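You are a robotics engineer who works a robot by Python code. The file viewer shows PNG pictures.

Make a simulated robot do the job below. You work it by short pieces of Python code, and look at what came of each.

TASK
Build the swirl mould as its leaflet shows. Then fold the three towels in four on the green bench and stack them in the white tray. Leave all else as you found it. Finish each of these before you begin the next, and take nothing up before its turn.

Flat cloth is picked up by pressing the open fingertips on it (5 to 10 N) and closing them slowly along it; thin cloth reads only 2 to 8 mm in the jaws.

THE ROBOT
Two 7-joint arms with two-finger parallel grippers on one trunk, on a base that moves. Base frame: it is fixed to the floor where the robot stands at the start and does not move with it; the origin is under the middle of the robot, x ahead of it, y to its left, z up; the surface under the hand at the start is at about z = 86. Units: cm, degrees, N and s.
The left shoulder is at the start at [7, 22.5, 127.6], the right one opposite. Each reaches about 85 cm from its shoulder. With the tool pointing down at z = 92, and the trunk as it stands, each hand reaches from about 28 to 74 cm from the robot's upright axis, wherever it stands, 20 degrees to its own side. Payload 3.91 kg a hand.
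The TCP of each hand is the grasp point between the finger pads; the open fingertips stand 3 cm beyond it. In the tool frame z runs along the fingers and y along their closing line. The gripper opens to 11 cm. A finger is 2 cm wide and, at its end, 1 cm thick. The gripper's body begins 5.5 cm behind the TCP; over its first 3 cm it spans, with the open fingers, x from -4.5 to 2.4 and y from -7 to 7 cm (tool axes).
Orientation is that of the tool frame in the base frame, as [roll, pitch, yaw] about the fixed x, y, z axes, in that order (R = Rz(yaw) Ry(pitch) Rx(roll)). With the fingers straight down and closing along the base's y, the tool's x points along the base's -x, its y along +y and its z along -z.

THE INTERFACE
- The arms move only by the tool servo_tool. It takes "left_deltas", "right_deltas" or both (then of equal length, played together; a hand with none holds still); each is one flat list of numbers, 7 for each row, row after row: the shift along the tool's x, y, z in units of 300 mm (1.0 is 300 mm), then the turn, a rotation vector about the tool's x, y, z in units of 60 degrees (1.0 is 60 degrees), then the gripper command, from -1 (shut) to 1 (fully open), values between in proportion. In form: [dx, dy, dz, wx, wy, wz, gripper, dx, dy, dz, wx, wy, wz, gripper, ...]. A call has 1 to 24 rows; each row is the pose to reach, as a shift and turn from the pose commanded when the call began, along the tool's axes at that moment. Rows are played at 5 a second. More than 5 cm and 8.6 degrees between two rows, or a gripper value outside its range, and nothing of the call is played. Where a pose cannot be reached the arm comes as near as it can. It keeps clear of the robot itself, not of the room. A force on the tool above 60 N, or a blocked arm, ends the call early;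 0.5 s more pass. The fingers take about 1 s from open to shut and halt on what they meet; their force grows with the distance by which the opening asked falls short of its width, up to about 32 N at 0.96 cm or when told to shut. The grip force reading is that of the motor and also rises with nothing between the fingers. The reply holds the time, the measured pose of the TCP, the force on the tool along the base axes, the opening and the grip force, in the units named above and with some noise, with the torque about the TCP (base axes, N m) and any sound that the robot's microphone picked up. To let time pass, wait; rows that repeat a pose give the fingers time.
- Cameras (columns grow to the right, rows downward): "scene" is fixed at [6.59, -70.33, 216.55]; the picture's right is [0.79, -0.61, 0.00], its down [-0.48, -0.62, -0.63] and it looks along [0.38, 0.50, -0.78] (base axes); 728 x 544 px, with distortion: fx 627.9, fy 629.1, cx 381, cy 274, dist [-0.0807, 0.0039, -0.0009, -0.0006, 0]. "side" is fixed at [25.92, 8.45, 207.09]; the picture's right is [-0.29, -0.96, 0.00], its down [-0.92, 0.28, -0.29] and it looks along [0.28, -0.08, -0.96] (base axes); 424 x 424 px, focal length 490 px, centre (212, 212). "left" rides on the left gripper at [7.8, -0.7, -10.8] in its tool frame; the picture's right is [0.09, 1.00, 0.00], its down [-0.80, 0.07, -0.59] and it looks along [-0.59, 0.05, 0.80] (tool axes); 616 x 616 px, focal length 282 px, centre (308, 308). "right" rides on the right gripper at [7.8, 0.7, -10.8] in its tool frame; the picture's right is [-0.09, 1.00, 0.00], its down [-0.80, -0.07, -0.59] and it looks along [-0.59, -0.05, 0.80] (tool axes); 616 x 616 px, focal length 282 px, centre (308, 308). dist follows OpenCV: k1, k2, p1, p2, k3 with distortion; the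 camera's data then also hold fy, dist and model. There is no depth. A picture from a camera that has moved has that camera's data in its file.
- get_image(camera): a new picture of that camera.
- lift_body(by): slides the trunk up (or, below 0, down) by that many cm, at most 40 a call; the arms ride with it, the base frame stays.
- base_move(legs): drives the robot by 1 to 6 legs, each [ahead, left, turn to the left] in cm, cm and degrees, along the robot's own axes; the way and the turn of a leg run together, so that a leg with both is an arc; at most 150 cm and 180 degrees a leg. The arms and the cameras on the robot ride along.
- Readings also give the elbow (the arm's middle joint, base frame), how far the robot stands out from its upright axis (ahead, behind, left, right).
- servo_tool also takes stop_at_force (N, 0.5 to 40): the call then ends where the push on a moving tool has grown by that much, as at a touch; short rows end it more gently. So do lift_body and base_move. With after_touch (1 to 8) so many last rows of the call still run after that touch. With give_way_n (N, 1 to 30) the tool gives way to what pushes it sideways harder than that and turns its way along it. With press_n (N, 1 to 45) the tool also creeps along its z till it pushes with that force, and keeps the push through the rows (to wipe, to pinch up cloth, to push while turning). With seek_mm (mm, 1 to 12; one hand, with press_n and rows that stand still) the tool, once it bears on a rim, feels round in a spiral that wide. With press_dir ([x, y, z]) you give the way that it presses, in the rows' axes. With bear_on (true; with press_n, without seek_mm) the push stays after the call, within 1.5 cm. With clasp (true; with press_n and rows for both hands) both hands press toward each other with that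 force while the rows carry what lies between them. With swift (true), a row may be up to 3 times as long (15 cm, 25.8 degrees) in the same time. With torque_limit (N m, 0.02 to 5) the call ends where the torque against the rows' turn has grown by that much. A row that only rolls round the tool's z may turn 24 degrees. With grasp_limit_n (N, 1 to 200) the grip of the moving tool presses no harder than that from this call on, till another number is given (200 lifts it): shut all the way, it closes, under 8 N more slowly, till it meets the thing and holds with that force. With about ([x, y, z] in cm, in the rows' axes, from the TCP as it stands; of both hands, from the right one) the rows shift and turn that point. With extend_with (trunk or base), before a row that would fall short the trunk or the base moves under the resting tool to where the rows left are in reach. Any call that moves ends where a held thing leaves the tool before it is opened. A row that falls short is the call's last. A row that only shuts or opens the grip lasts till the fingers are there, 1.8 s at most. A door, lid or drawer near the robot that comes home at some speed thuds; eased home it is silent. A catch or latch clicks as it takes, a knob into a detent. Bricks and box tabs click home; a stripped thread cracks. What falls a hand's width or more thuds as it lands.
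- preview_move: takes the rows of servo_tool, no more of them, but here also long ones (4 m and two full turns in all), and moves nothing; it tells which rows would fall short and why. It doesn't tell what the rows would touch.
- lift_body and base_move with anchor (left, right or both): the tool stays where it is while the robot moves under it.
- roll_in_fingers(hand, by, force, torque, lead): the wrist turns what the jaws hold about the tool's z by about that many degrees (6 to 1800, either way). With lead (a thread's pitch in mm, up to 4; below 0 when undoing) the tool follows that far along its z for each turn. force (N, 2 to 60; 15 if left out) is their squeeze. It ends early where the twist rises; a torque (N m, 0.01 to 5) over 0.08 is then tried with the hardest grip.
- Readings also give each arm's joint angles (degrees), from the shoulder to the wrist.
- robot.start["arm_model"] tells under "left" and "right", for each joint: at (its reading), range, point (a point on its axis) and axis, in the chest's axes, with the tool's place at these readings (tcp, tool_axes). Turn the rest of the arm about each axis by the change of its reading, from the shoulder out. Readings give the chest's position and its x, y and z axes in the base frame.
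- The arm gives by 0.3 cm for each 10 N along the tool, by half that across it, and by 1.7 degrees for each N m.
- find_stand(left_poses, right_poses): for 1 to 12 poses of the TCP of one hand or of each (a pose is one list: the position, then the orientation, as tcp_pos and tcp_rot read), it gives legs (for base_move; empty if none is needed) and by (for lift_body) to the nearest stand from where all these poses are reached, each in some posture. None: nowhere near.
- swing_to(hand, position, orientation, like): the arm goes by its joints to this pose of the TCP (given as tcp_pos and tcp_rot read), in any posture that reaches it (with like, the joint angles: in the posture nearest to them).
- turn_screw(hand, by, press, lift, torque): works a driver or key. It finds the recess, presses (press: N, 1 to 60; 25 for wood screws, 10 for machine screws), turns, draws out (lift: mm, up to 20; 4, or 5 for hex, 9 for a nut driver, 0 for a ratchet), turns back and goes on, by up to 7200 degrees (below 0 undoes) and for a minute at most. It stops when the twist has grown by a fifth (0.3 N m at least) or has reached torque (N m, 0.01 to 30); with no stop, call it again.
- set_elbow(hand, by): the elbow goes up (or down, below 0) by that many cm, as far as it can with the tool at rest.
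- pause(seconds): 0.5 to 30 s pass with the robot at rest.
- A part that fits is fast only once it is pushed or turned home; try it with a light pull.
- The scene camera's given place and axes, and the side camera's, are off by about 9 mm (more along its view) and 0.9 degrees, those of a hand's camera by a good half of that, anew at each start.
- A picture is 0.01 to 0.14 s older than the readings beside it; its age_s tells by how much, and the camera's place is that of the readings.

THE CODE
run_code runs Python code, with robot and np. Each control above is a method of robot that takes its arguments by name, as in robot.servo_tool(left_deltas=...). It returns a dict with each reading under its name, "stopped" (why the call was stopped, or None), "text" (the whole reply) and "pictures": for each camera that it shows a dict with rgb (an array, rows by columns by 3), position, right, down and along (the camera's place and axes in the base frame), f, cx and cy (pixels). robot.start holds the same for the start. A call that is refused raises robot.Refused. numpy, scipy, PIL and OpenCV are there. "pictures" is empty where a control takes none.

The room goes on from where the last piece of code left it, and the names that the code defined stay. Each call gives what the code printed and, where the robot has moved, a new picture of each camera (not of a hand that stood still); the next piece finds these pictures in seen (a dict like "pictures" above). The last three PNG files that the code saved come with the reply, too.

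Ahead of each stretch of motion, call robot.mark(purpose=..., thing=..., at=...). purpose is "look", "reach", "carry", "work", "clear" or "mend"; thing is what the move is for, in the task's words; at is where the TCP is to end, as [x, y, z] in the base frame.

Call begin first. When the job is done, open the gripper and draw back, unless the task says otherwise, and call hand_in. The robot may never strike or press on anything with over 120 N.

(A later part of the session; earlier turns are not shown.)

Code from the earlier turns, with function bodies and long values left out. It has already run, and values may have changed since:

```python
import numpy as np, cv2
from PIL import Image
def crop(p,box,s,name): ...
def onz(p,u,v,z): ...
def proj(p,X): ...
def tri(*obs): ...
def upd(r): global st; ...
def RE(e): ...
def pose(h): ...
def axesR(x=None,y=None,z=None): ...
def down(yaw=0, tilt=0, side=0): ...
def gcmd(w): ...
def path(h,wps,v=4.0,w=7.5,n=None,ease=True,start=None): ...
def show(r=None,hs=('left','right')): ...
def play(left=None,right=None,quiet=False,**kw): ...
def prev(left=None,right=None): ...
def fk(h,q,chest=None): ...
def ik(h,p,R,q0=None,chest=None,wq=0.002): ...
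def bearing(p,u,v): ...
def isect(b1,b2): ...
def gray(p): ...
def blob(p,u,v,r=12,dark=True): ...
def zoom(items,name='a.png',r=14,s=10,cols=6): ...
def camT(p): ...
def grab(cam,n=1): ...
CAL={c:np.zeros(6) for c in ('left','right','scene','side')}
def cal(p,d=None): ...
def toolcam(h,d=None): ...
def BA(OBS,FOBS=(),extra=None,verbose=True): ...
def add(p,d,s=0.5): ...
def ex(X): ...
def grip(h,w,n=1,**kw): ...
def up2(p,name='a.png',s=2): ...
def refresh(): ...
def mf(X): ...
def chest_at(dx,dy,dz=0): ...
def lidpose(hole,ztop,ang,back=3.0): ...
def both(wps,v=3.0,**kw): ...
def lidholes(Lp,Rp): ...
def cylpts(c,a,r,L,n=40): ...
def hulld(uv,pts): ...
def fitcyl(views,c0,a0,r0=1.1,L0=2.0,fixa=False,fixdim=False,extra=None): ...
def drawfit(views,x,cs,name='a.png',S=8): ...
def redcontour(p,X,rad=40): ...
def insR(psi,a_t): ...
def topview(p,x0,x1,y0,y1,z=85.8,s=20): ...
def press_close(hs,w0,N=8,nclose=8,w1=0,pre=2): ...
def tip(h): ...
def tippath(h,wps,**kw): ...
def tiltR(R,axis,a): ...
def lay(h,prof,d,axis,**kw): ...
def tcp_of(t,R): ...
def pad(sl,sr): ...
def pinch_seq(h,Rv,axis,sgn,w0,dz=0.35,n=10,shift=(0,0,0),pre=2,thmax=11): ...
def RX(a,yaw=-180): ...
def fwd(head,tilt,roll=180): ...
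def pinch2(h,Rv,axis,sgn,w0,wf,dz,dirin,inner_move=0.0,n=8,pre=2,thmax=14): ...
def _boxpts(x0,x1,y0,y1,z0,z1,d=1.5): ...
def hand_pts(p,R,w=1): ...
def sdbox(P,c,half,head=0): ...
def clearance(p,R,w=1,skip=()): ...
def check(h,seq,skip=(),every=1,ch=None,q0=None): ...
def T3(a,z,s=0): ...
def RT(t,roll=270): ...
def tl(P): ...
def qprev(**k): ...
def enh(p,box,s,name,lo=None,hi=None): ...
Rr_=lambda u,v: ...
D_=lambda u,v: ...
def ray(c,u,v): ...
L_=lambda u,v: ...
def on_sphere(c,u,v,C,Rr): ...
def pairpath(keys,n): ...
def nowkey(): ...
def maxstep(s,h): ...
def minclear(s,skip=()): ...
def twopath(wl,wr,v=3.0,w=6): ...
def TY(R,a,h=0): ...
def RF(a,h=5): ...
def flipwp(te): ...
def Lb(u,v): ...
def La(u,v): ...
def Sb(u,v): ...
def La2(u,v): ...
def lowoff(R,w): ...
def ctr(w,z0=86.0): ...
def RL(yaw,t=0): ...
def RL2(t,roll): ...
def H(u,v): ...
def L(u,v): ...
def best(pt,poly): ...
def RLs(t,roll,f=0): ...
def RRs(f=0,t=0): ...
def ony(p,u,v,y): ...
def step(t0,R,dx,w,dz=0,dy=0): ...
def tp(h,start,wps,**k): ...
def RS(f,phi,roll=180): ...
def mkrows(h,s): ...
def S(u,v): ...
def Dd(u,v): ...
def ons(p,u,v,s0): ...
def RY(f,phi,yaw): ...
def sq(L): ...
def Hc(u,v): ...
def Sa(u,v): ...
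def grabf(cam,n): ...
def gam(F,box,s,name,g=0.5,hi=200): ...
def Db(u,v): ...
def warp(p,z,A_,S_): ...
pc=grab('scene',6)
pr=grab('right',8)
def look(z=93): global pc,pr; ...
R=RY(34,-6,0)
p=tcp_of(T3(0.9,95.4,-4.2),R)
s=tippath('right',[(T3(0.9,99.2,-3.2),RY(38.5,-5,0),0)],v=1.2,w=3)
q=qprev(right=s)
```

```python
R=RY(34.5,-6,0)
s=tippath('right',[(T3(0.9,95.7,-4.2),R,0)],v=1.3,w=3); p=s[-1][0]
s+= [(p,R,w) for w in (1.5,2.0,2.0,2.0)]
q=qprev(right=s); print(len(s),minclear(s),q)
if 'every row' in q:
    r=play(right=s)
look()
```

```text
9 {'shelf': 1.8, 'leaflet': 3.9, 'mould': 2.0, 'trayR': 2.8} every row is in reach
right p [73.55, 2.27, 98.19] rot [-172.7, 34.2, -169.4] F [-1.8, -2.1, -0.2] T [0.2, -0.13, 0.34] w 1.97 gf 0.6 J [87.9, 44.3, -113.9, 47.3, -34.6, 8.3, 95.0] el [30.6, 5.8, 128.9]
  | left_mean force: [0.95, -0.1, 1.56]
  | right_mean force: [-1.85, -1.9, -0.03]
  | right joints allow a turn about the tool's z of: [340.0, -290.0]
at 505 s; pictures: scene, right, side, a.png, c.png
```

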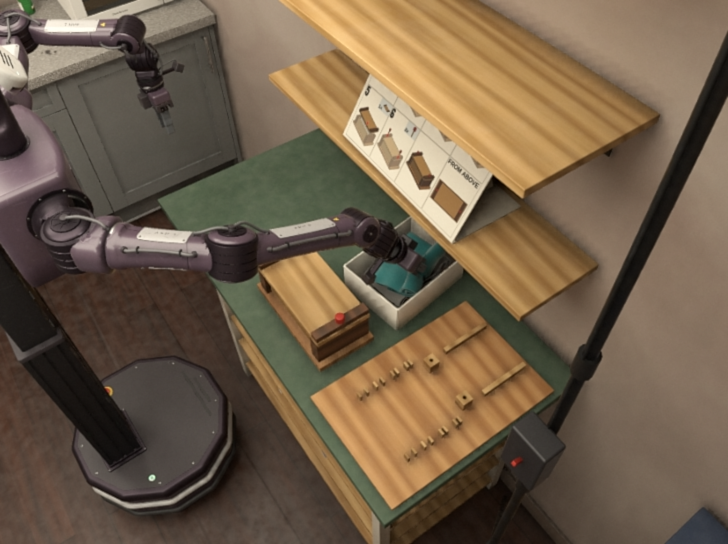

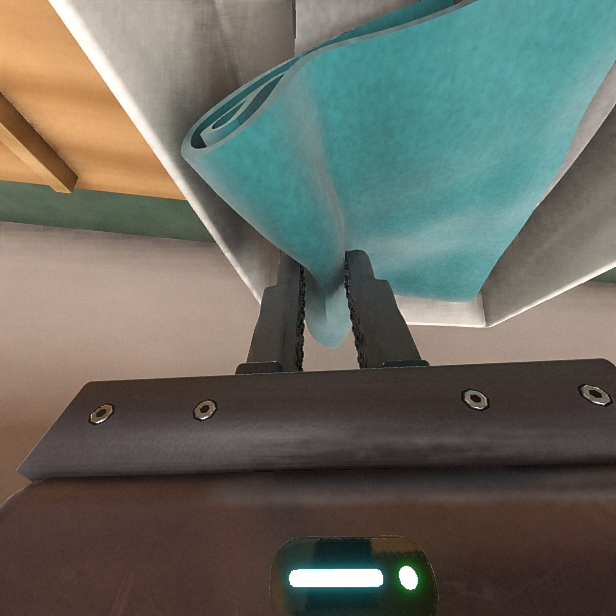

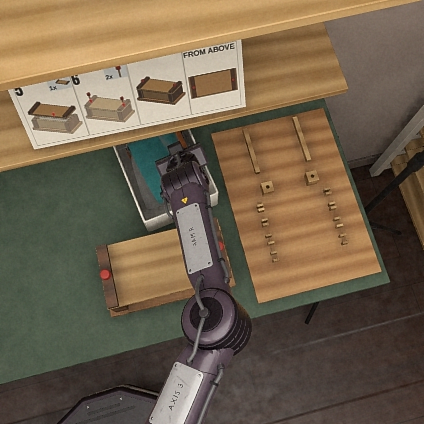

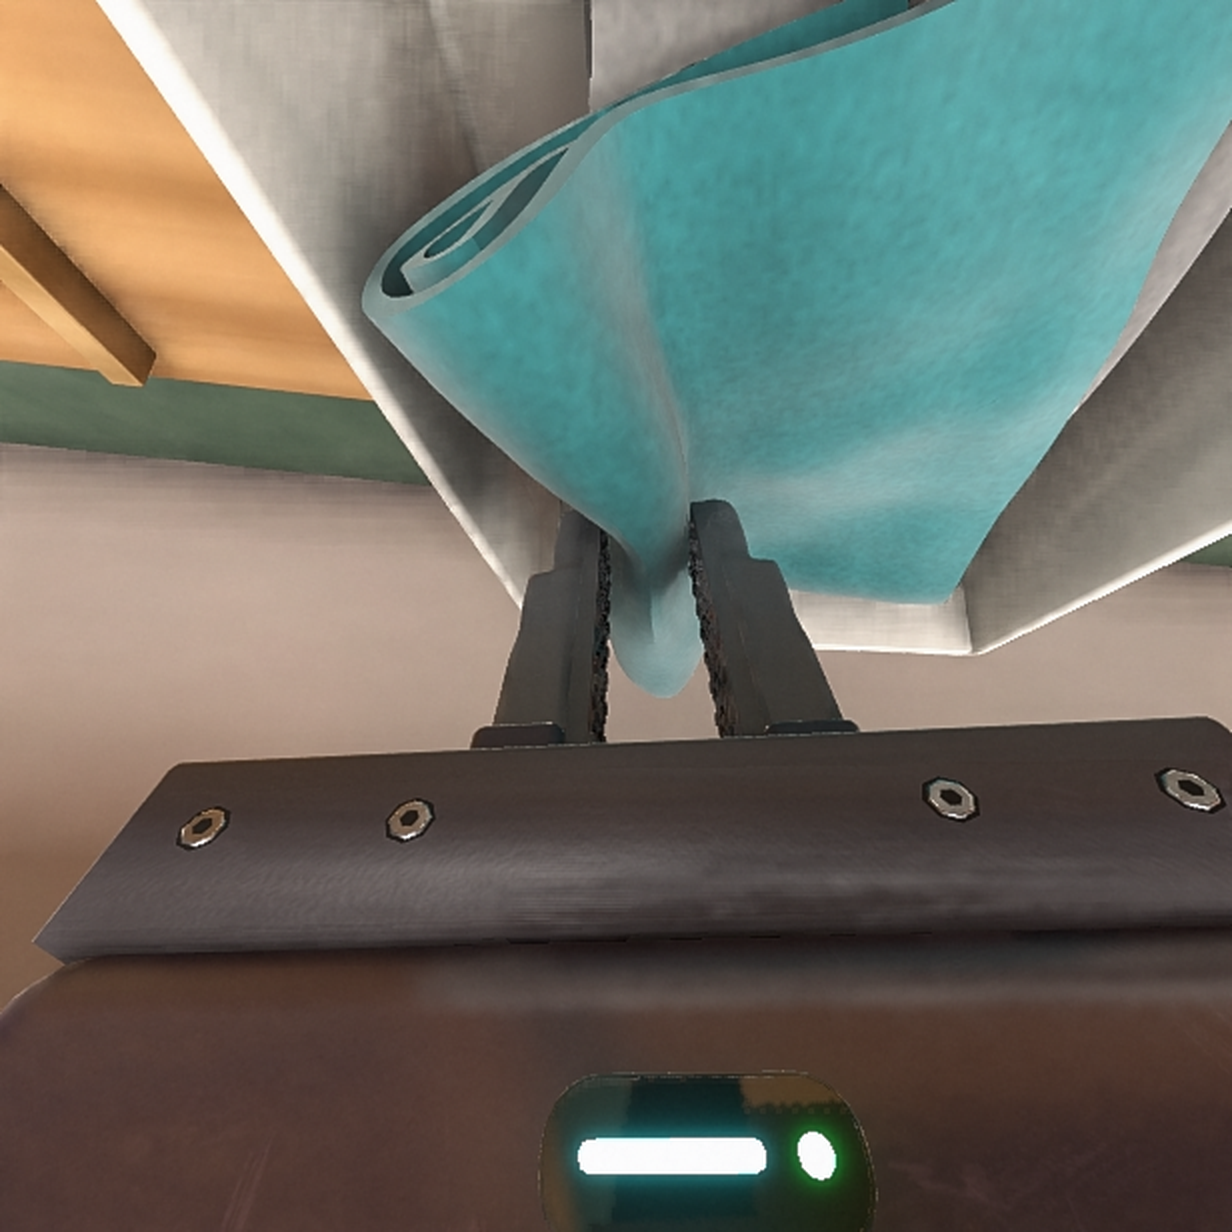

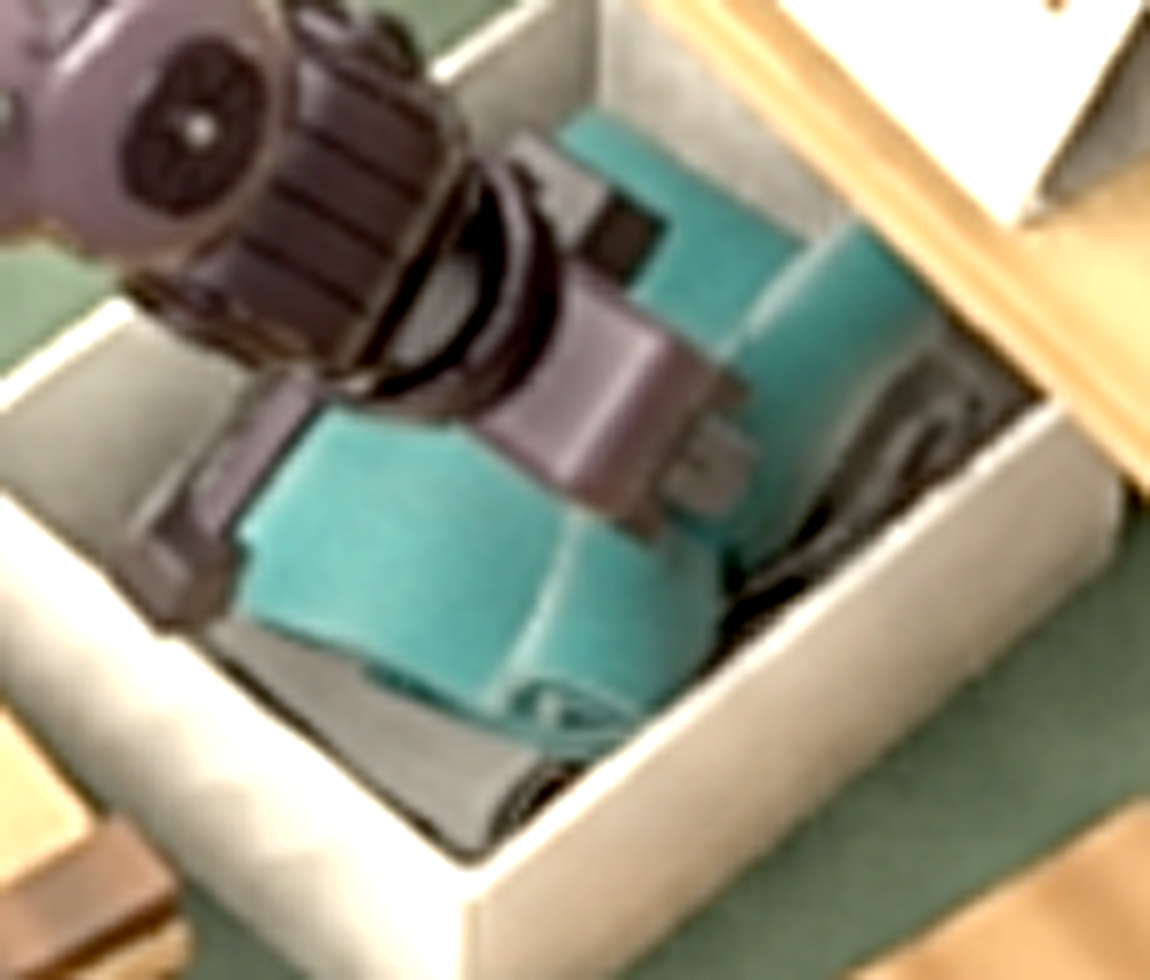

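```python
pr_old=pr
p2=tcp_of(T3(0.9,96.5,-4.2),R)
r=play(right=[(p,R,2.4),(p+(p2-p)*0.5,R,2.4),(p2,R,2.4),(p2,R,2.4)])
look()
A=Image.fromarray(np.hstack([pr_old['rgb'][200:400,240:420],pr['rgb'][200:400,240:420]])).resize((1440,800),Image.LANCZOS); A.save('b.png')
```

```text
right p [73.61, 2.27, 98.92] rot [-173.1, 34.5, -169.7] F [-2.3, -0.6, -0.3] T [-0.03, -0.15, -0.08] w 2.37 gf 0.1 J [88.6, 44.9, -113.4, 47.9, -35.2, 8.3, 94.8] el [30.5, 5.6, 129.2]
  | right joints allow a turn about the tool's z of: [350.0, -290.0]
at 506 s; pictures: scene, right, side, a.png, c.png, b.png
```

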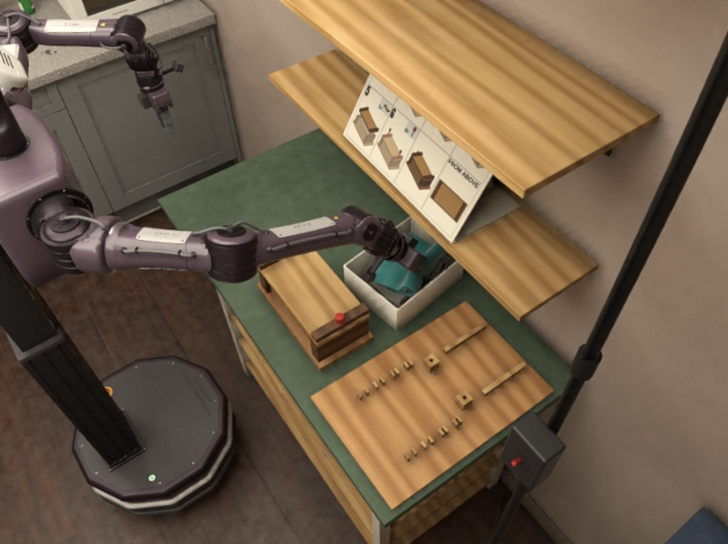

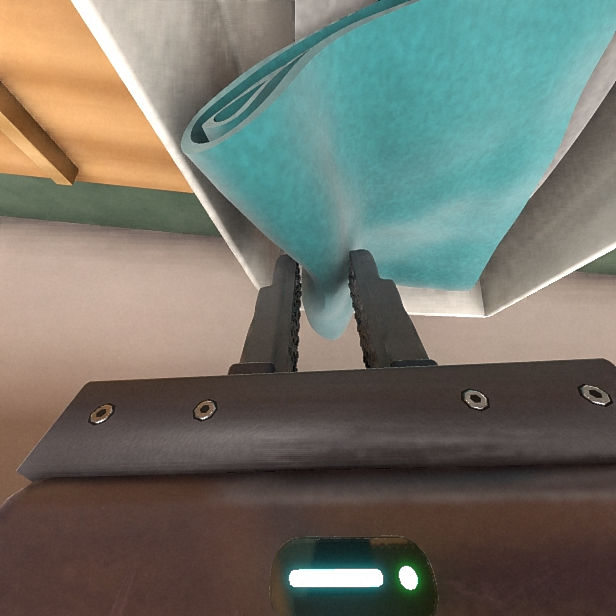

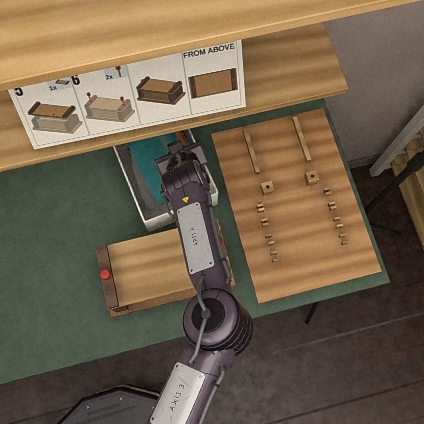

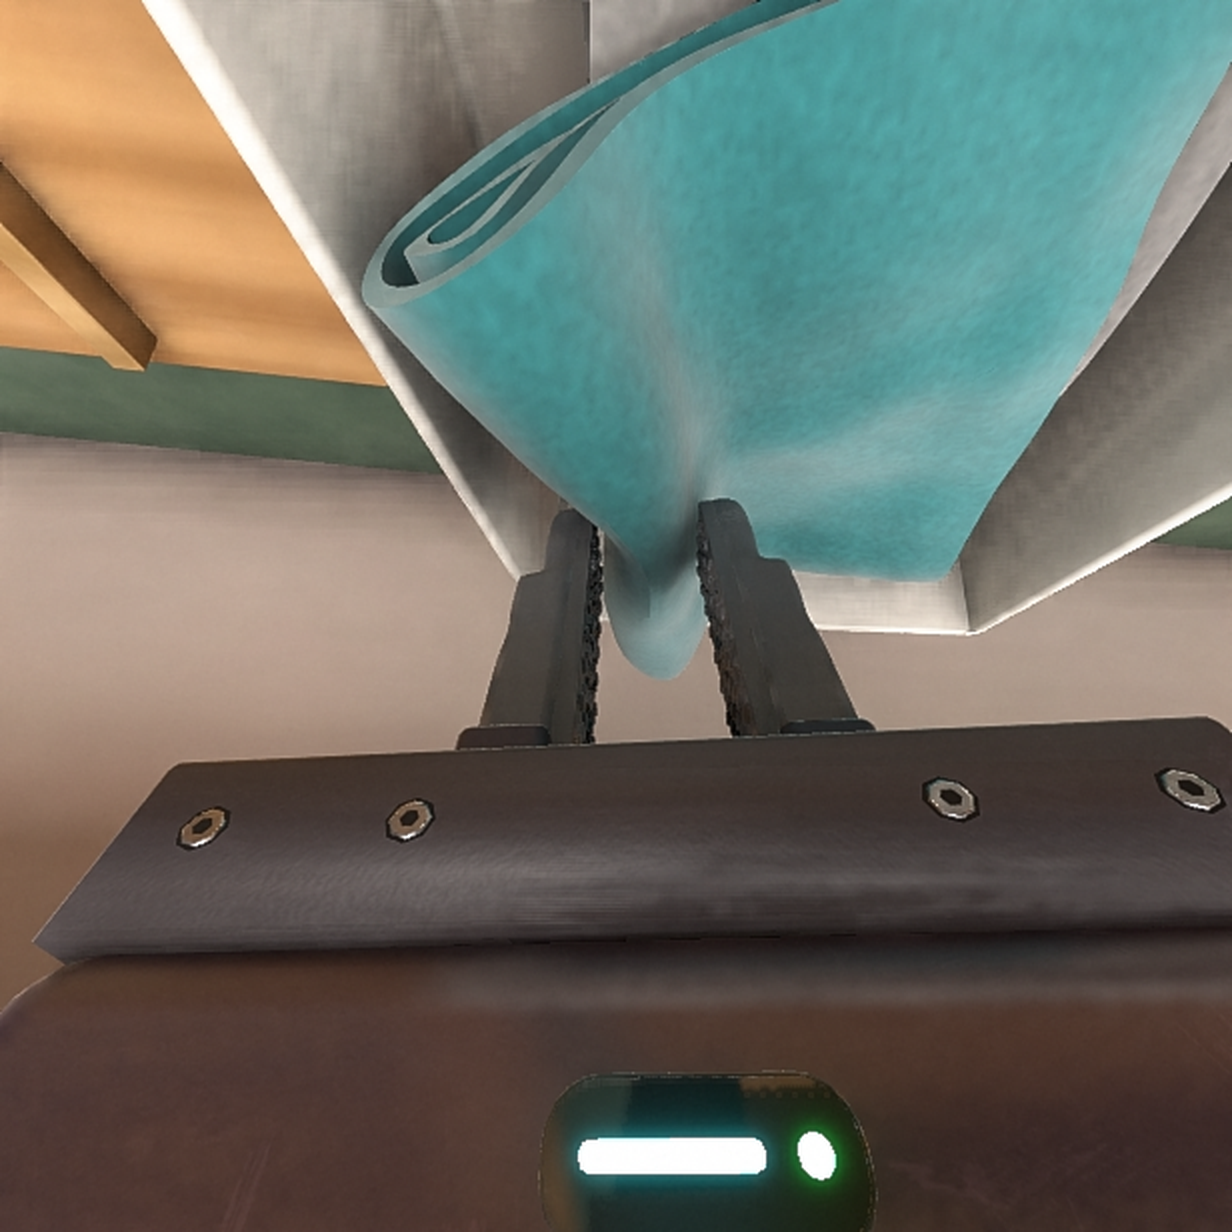

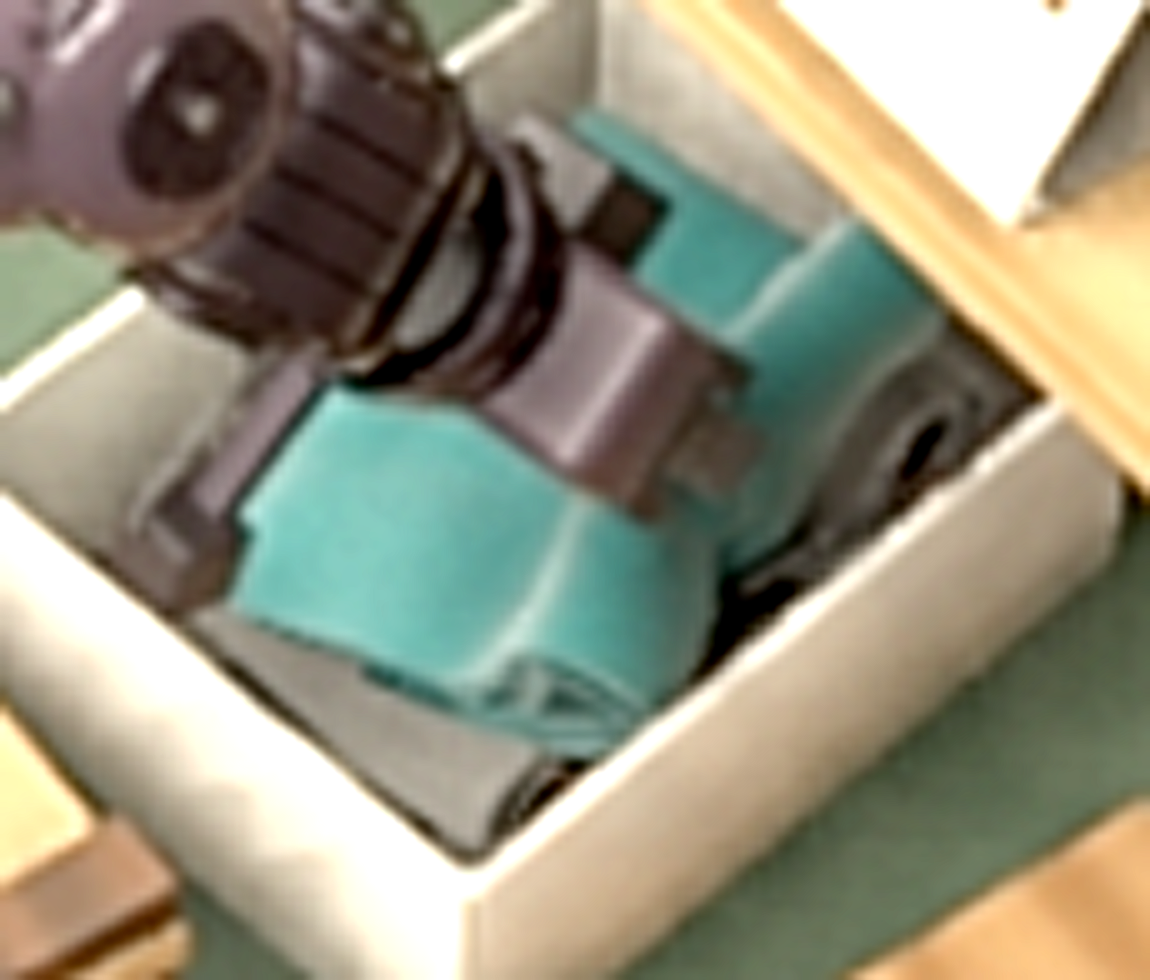

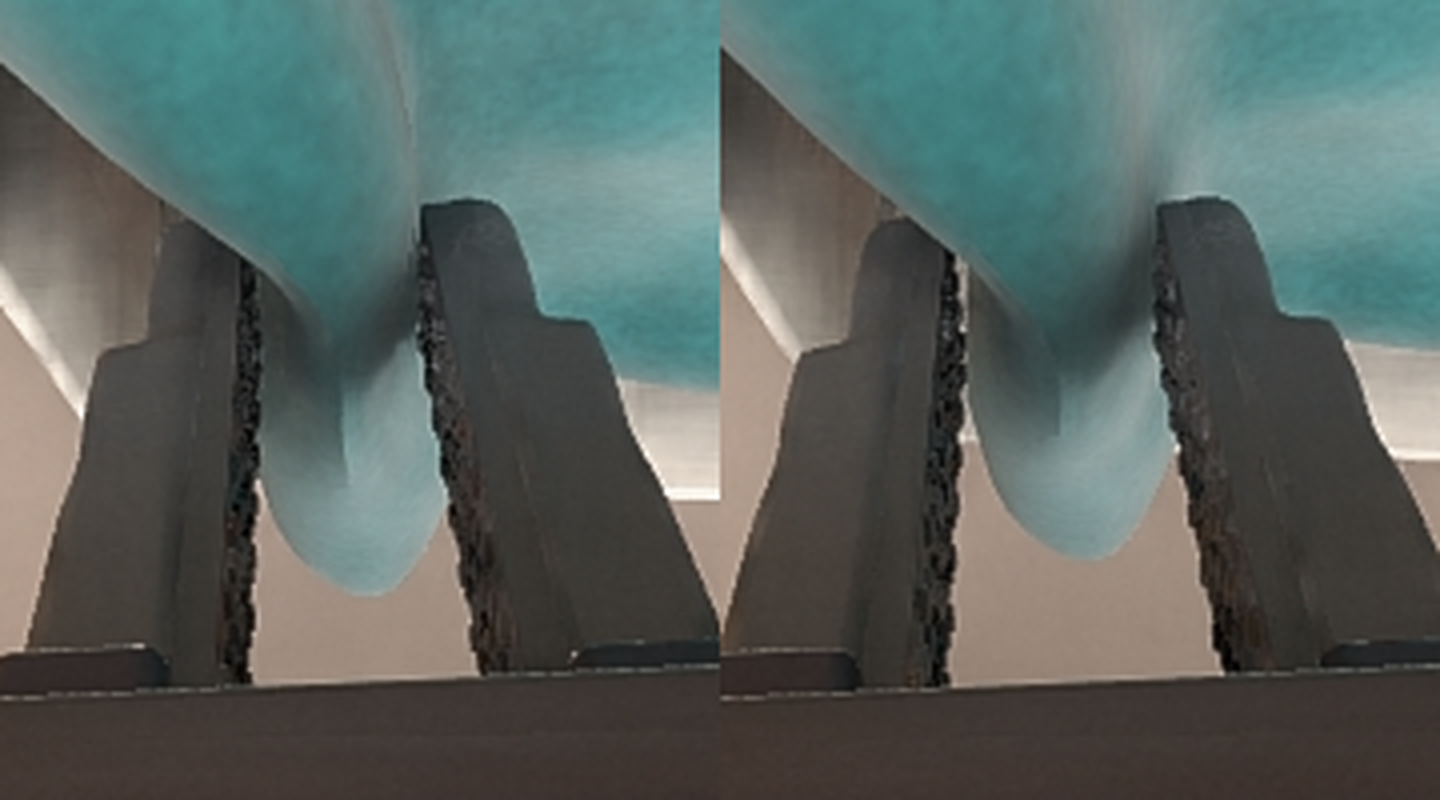

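```python
pr_old=pr
r=play(right=[(p2,R,2.8)]*3)
look()
A=Image.fromarray(np.hstack([pr_old['rgb'][20:400,160:420],pr['rgb'][20:400,160:420]])).resize((1560,1140),Image.LANCZOS); A.save('b.png')
```

```text
right p [73.52, 2.27, 98.97] rot [-172.8, 34.1, -168.9] F [-0.9, -1.6, -0.1] T [0.18, -0.02, 0.02] w 2.77 gf 0.0 J [88.8, 44.8, -113.7, 47.8, -35.6, 8.6, 94.3] el [30.5, 5.61, 129.3]
  | left_mean force: [0.98, -0.08, 1.56]
  | right_mean force: [-1.18, -1.45, 0.0]
  | right joints allow a turn about the tool's z of: [350.0, -290.0]
at 507 s; pictures: scene, right, side, a.png, c.png, b.png
```

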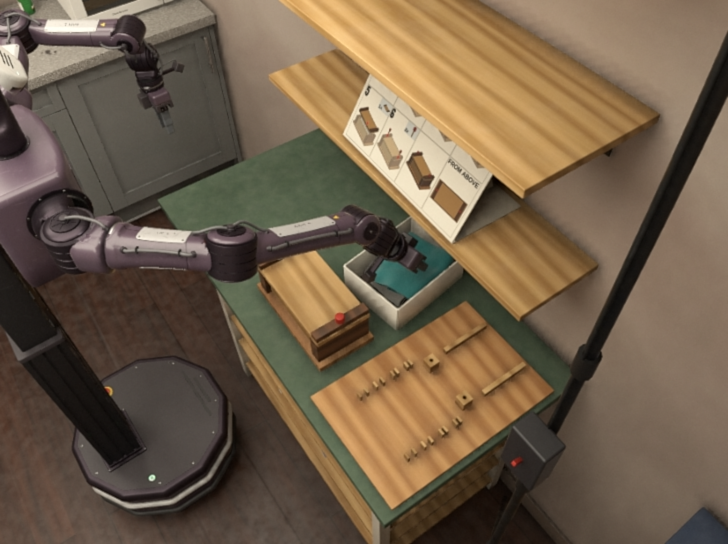

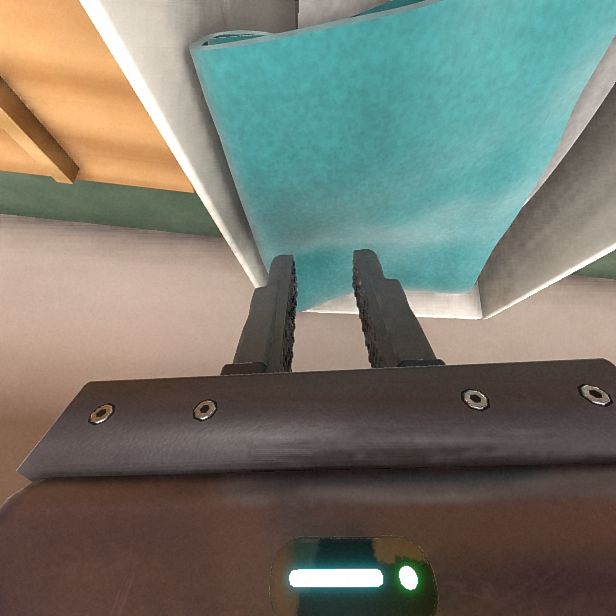

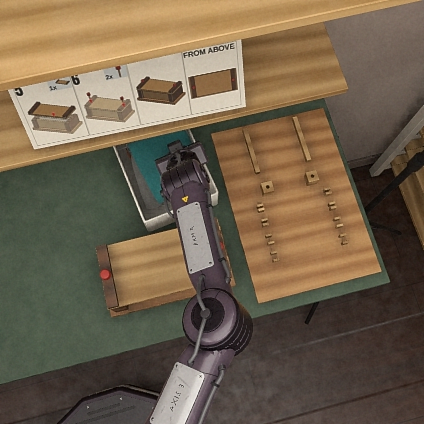

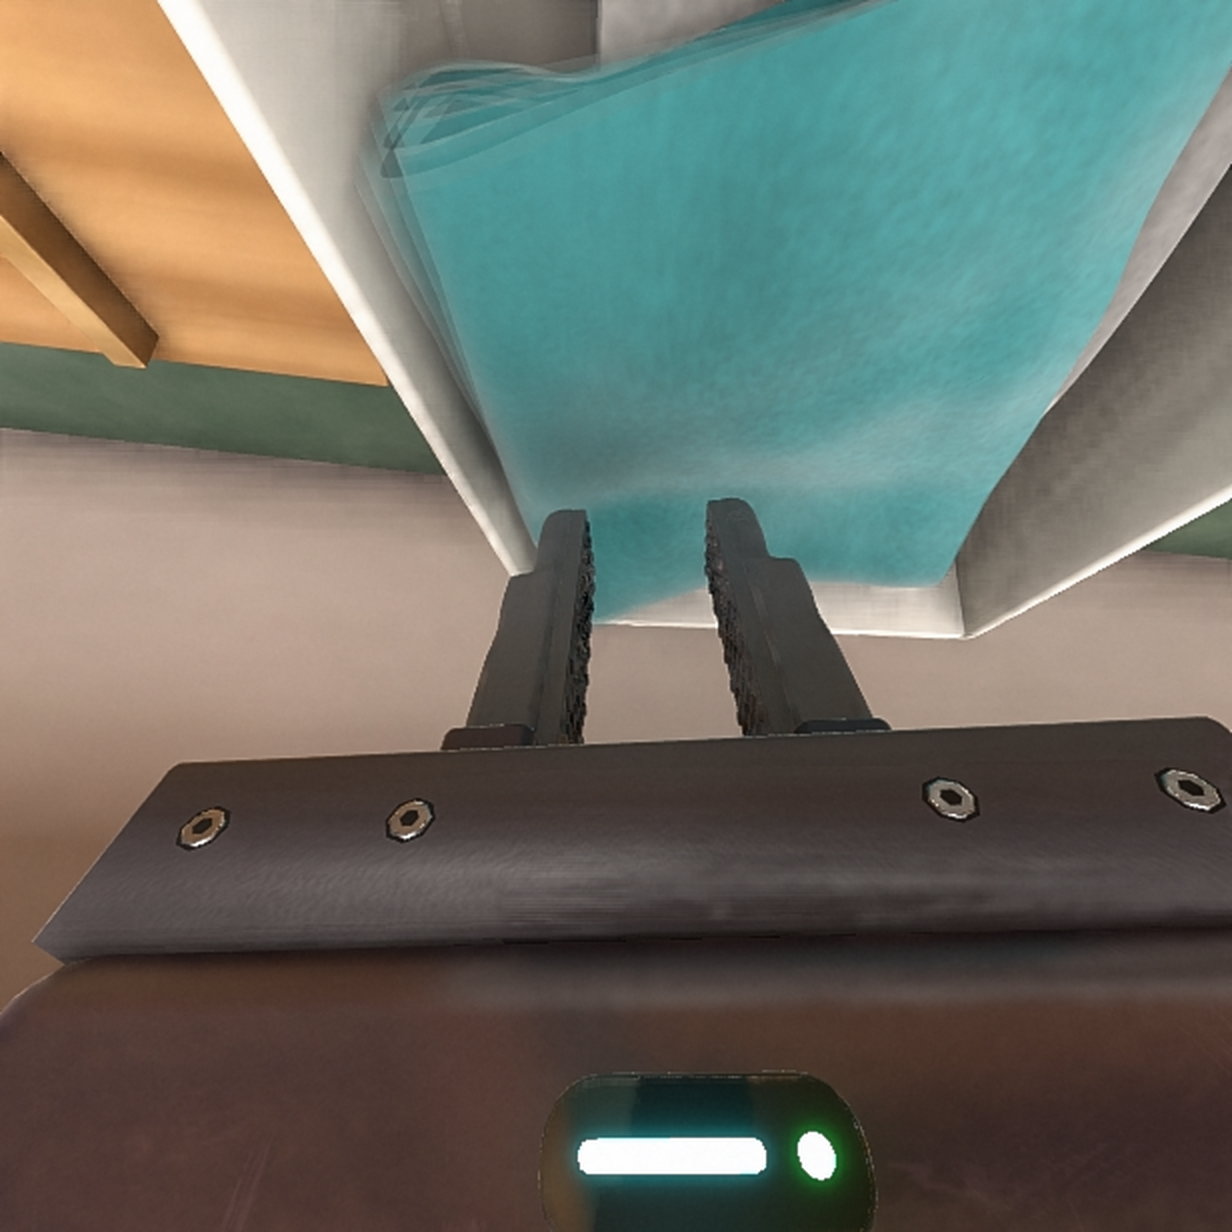

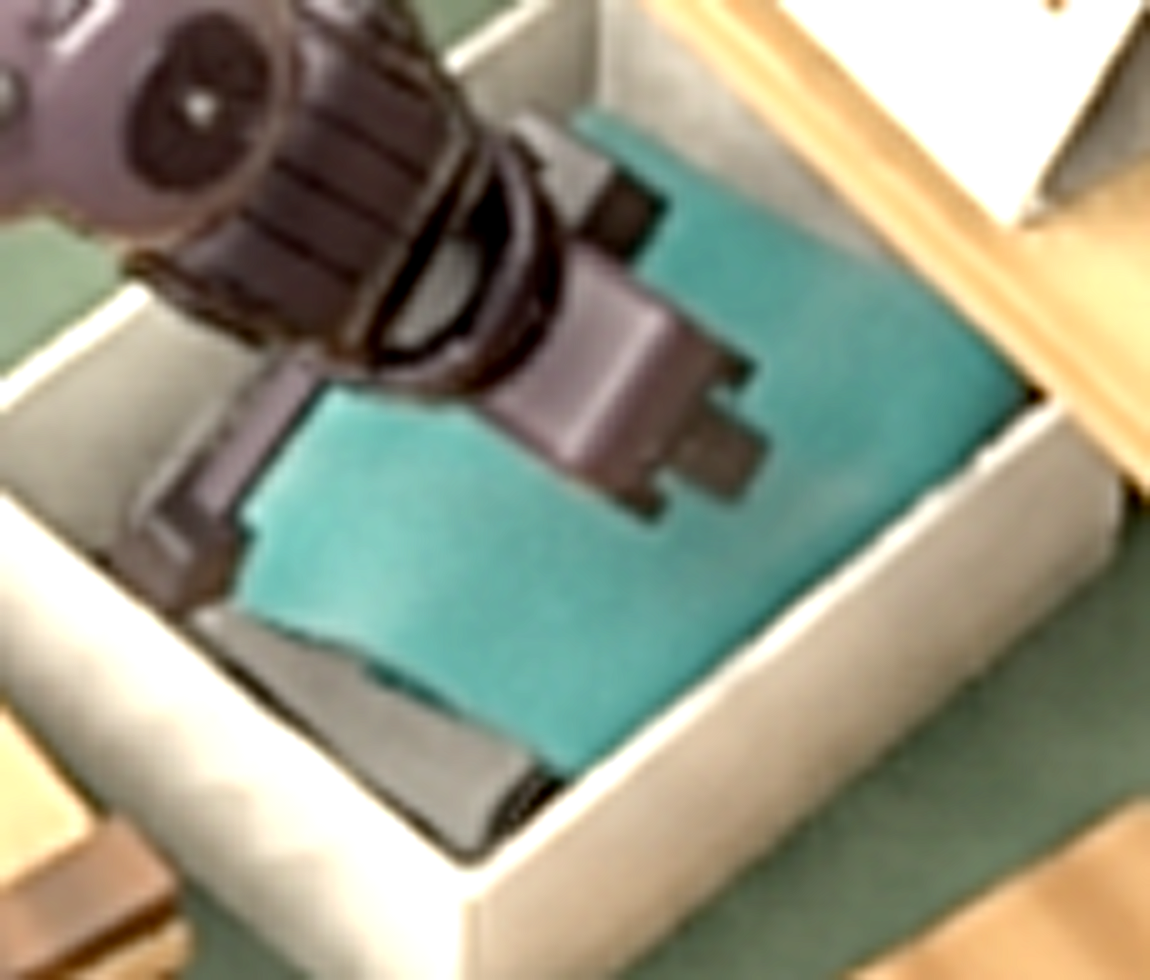

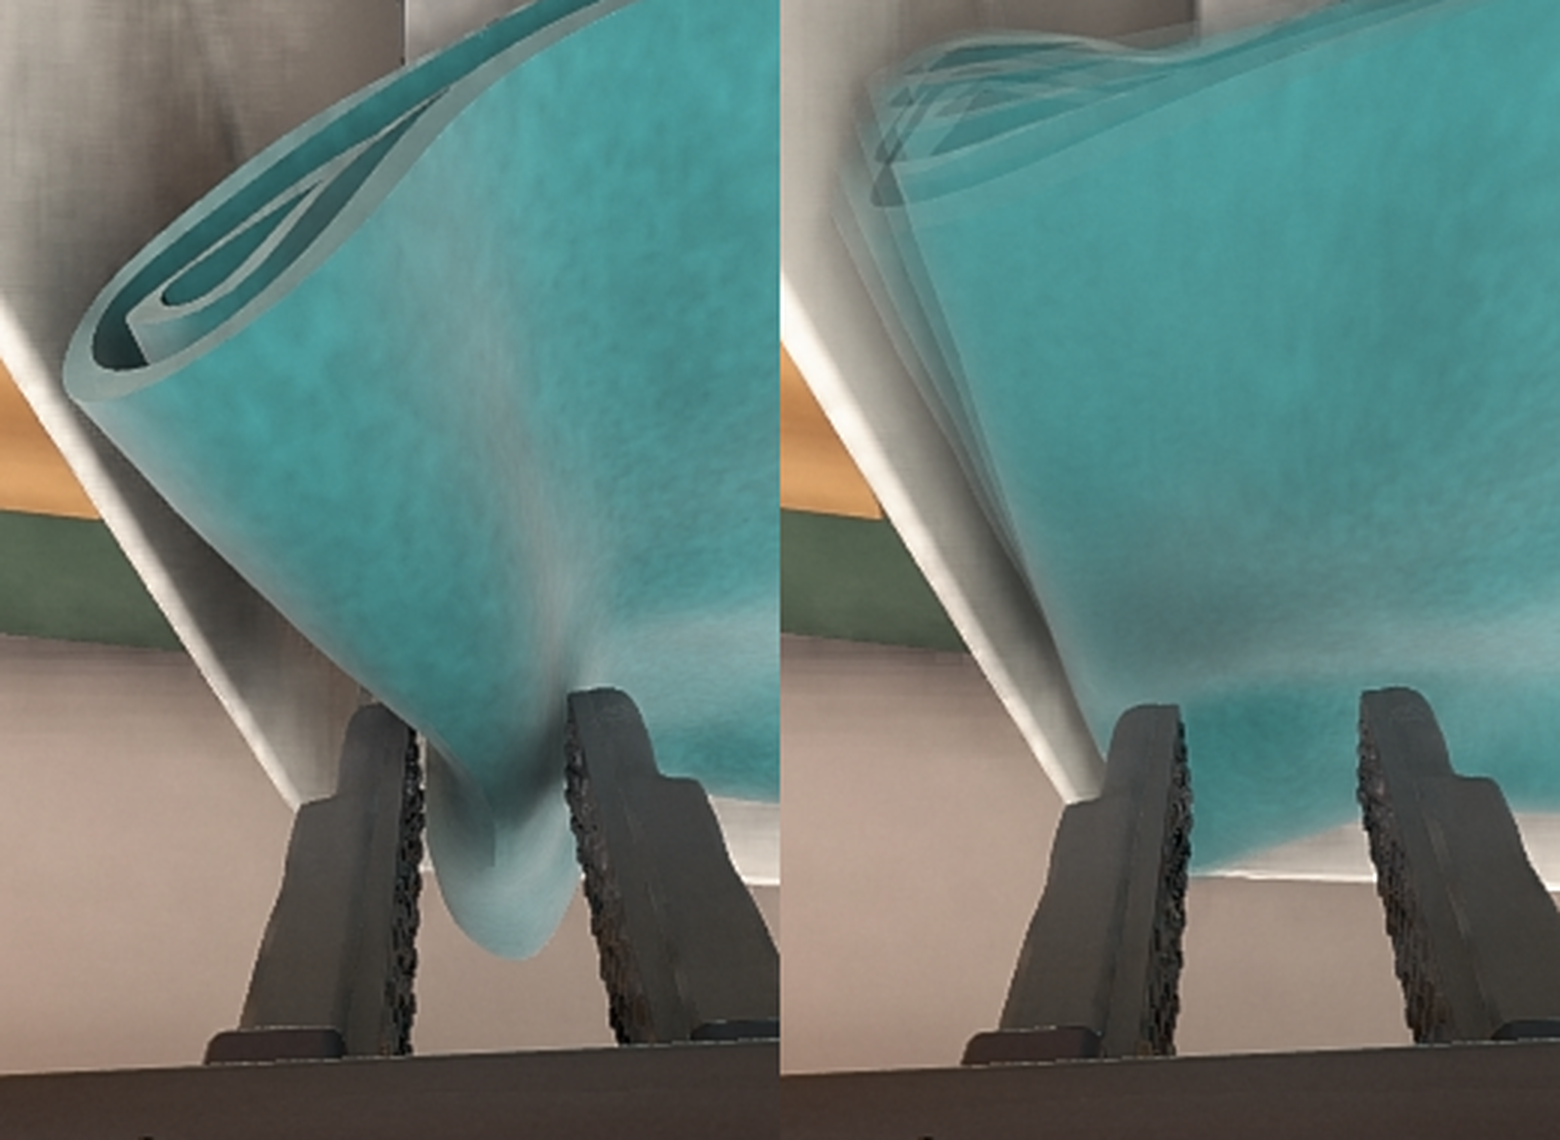

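```python
pr=grab('right',6); up2(pr,'a.png',2)
a=grabf('scene',30); pc2=dict(pc); pc2['rgb']=(np.clip(a/255,0,1)**0.6*255).astype(np.uint8)
c=proj(pc,T3(0,93,-2)).astype(int); box=(c[0]-60,c[1]-50,c[0]+55,c[1]+48); print(box); enh(pc2,box,10,'c.png',lo=30,hi=190)
ps_=grab('side',16); c=proj(ps_,T3(0,92,-2)).astype(int); box2=(c[0]-55,c[1]-45,c[0]+45,c[1]+55); print(box2); enh(ps_,box2,10,'b.png',lo=5,hi=160)
```

```text
(np.int64(351), np.int64(221), np.int64(466), np.int64(319))
(np.int64(117), np.int64(121), np.int64(217), np.int64(221))
at 507 s; pictures: a.png, c.png, b.png
```

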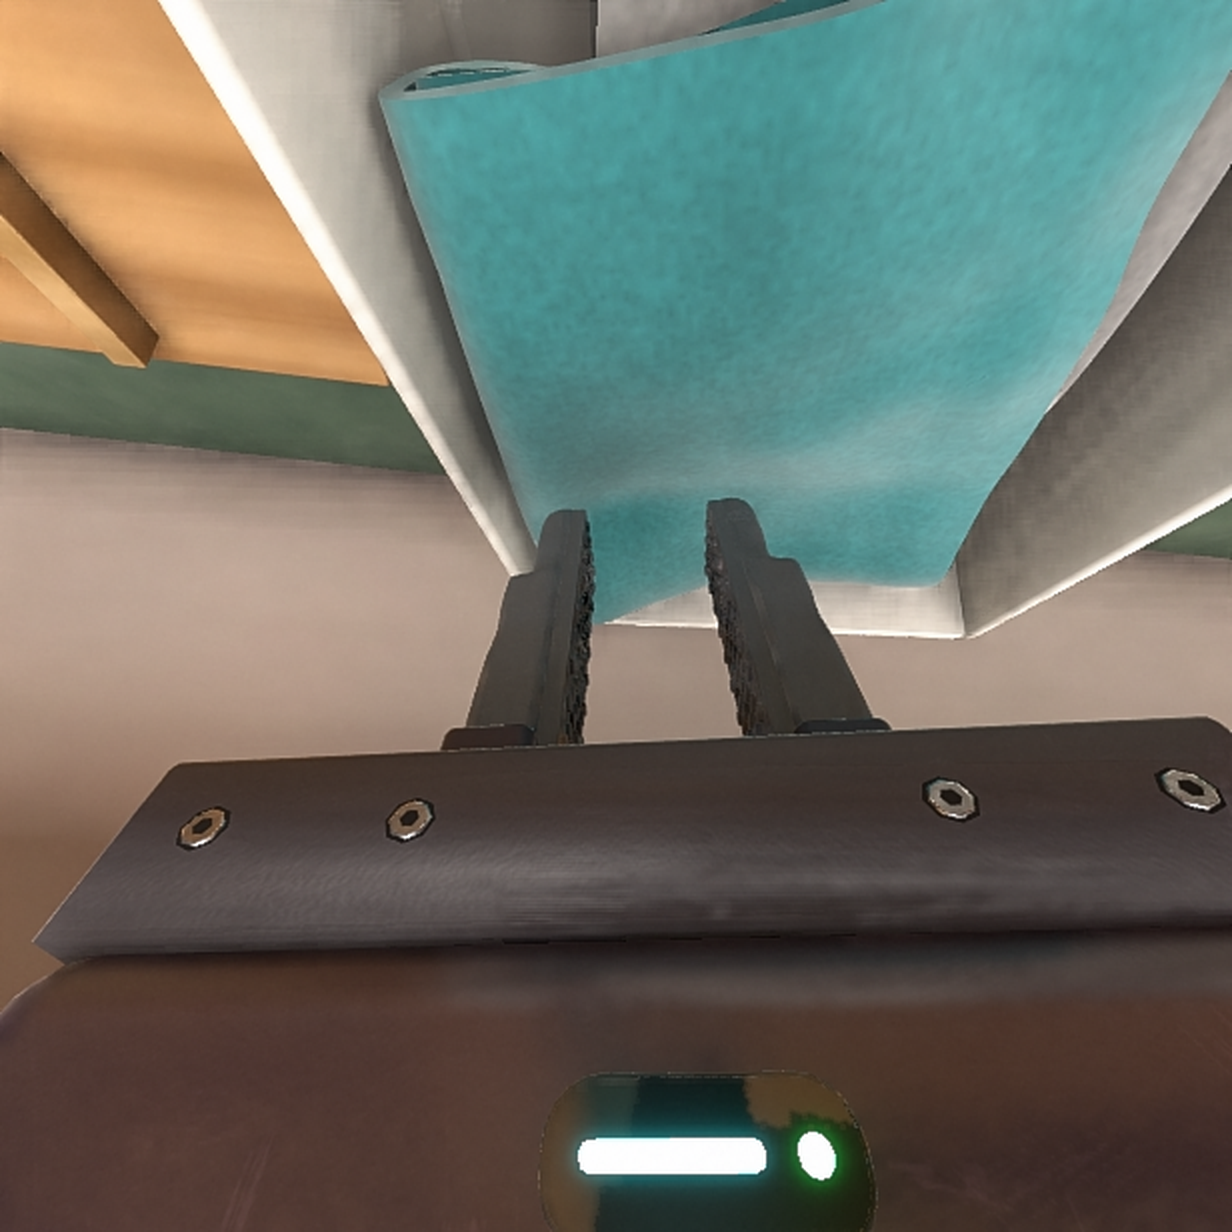

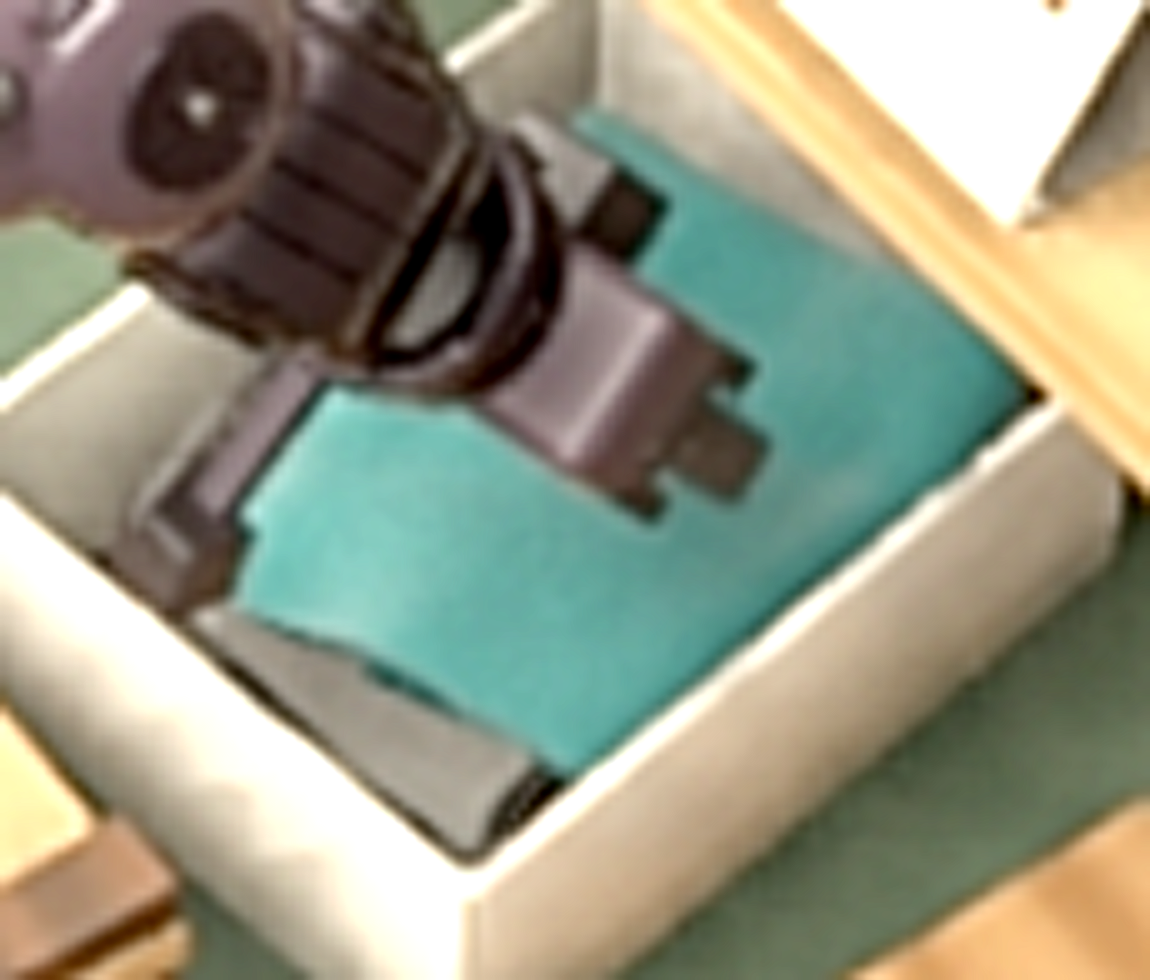

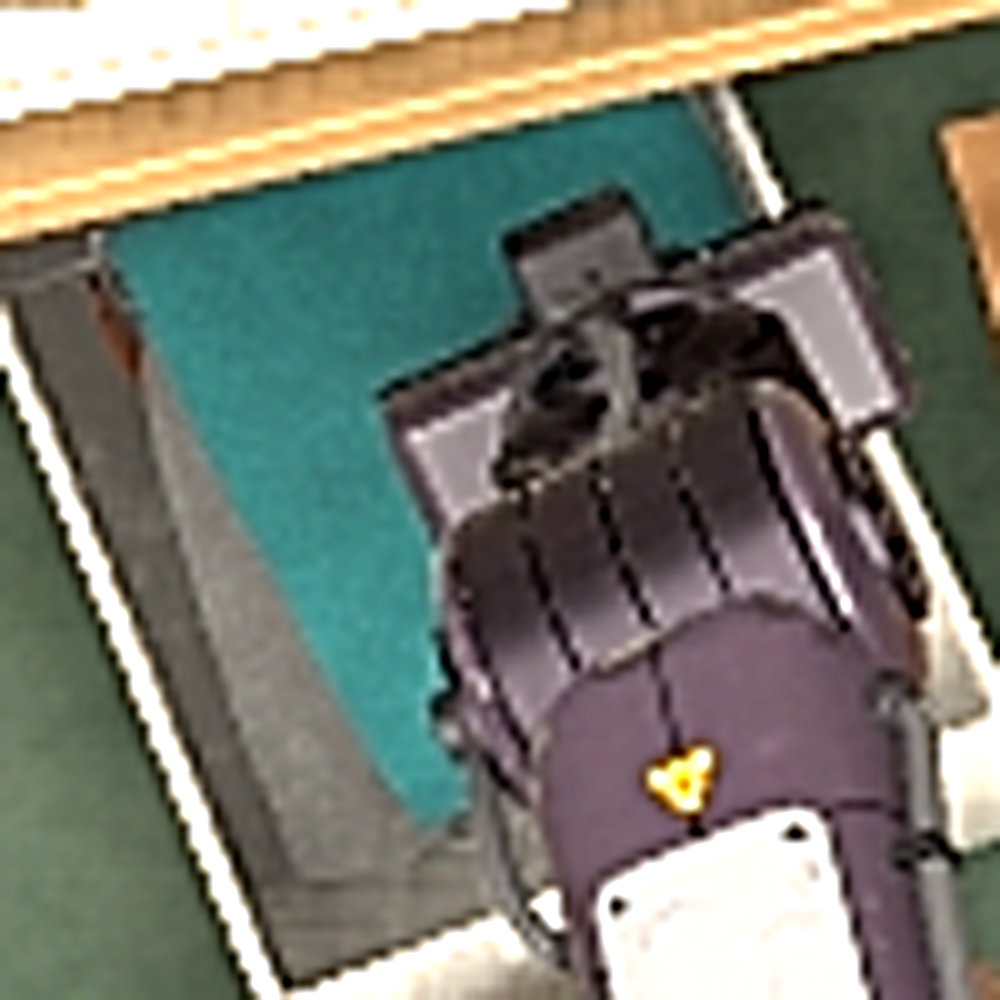

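```python
print(CAL.keys())
pcc=cal(pc); psc=cal(ps_); prc=cal(pr)
for z in (91.5,92,92.5):
    print(z,'top scene',tl(onz(pcc,351+23.2-.5,221+60.5-.5,z)),'top side',tl(onz(psc,117+41.5-.5,121+83.5-.5,z)),'low scene',tl(onz(pcc,351+36.5-.5,221+67-.5,z-0.5)),'far-left',tl(onz(psc,117+10.5-.5,121+25-.5,z)))
print(tri((pcc,351+23.2-.5,221+60.5-.5),(psc,117+41.5-.5,121+83.5-.5)))
for z in (93,93.5,94): print('crease near',tl(onz(prc,190,48,z)))
```

```text
dict_keys(['left', 'right', 'scene', 'side'])
91.5 top scene [-8.4  2.7 91.5] top side [-8.   4.8 91.5] low scene [-7.1 -0.9 91. ] far-left [ 9.9  6.4 91.5]
92 top scene [-8.6  2.4 92. ] top side [-8.2  4.8 92. ] low scene [-7.4 -1.1 91.5] far-left [ 9.7  6.4 92. ]
92.5 top scene [-8.9  2.1 92.5] top side [-8.3  4.8 92.5] low scene [-7.7 -1.4 92. ] far-left [ 9.4  6.4 92.5]
(array([66.74, 10.17, 88.07]), [0.14, 0.14])
crease near [-6.7 -8.4 93. ]
crease near [-7.  -8.1 93.5]
crease near [-7.3 -7.9 94. ]
at 507 s; pictures: none, as the robot has not moved
```

```python
import time
R=RY(32.5,-1,0)
robot.mark(purpose='mend',thing='teal towel',at=[float(x) for x in tcp_of(T3(0.9,93.15,-5.0),R).round(1)])
s=tippath('right',[(T3(0.9,95.4,-4.8),RY(33.5,-3,0),4.4),(T3(0.9,93.15,-5.0),R,4.4)],v=0.8,w=2)
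q=qprev(right=s); print(len(s),minclear(s),q,[round(float(x[2]),1) for x in s])
if 'every row' in q:
    r=play(right=s,stop_at_force=6)
print(tl(tip('right')))
look()
```

```text
6 {'shelf': 1.9, 'leaflet': 3.8, 'mould': 1.5, 'trayN': 3.8, 'trayR': 0.1} every row is in reach [3.3, 4.3, 4.4, 4.4, 4.4, 4.4]
right p [73.78, 1.32, 95.69] rot [-178.5, 32.6, -172.8] F [-2.0, -0.3, 1.3] T [0.12, -0.07, 0.14] w 4.27 gf 0.0 J [82.8, 38.7, -112.7, 33.6, -34.5, 18.6, 94.0] el [32.2, 8.2, 126.7]
  | right joints allow a turn about the tool's z of: [330.0, -290.0]
[ 0.9 -5.  93.2]
at 509 s; pictures: scene, right, side, a.png, c.png
```

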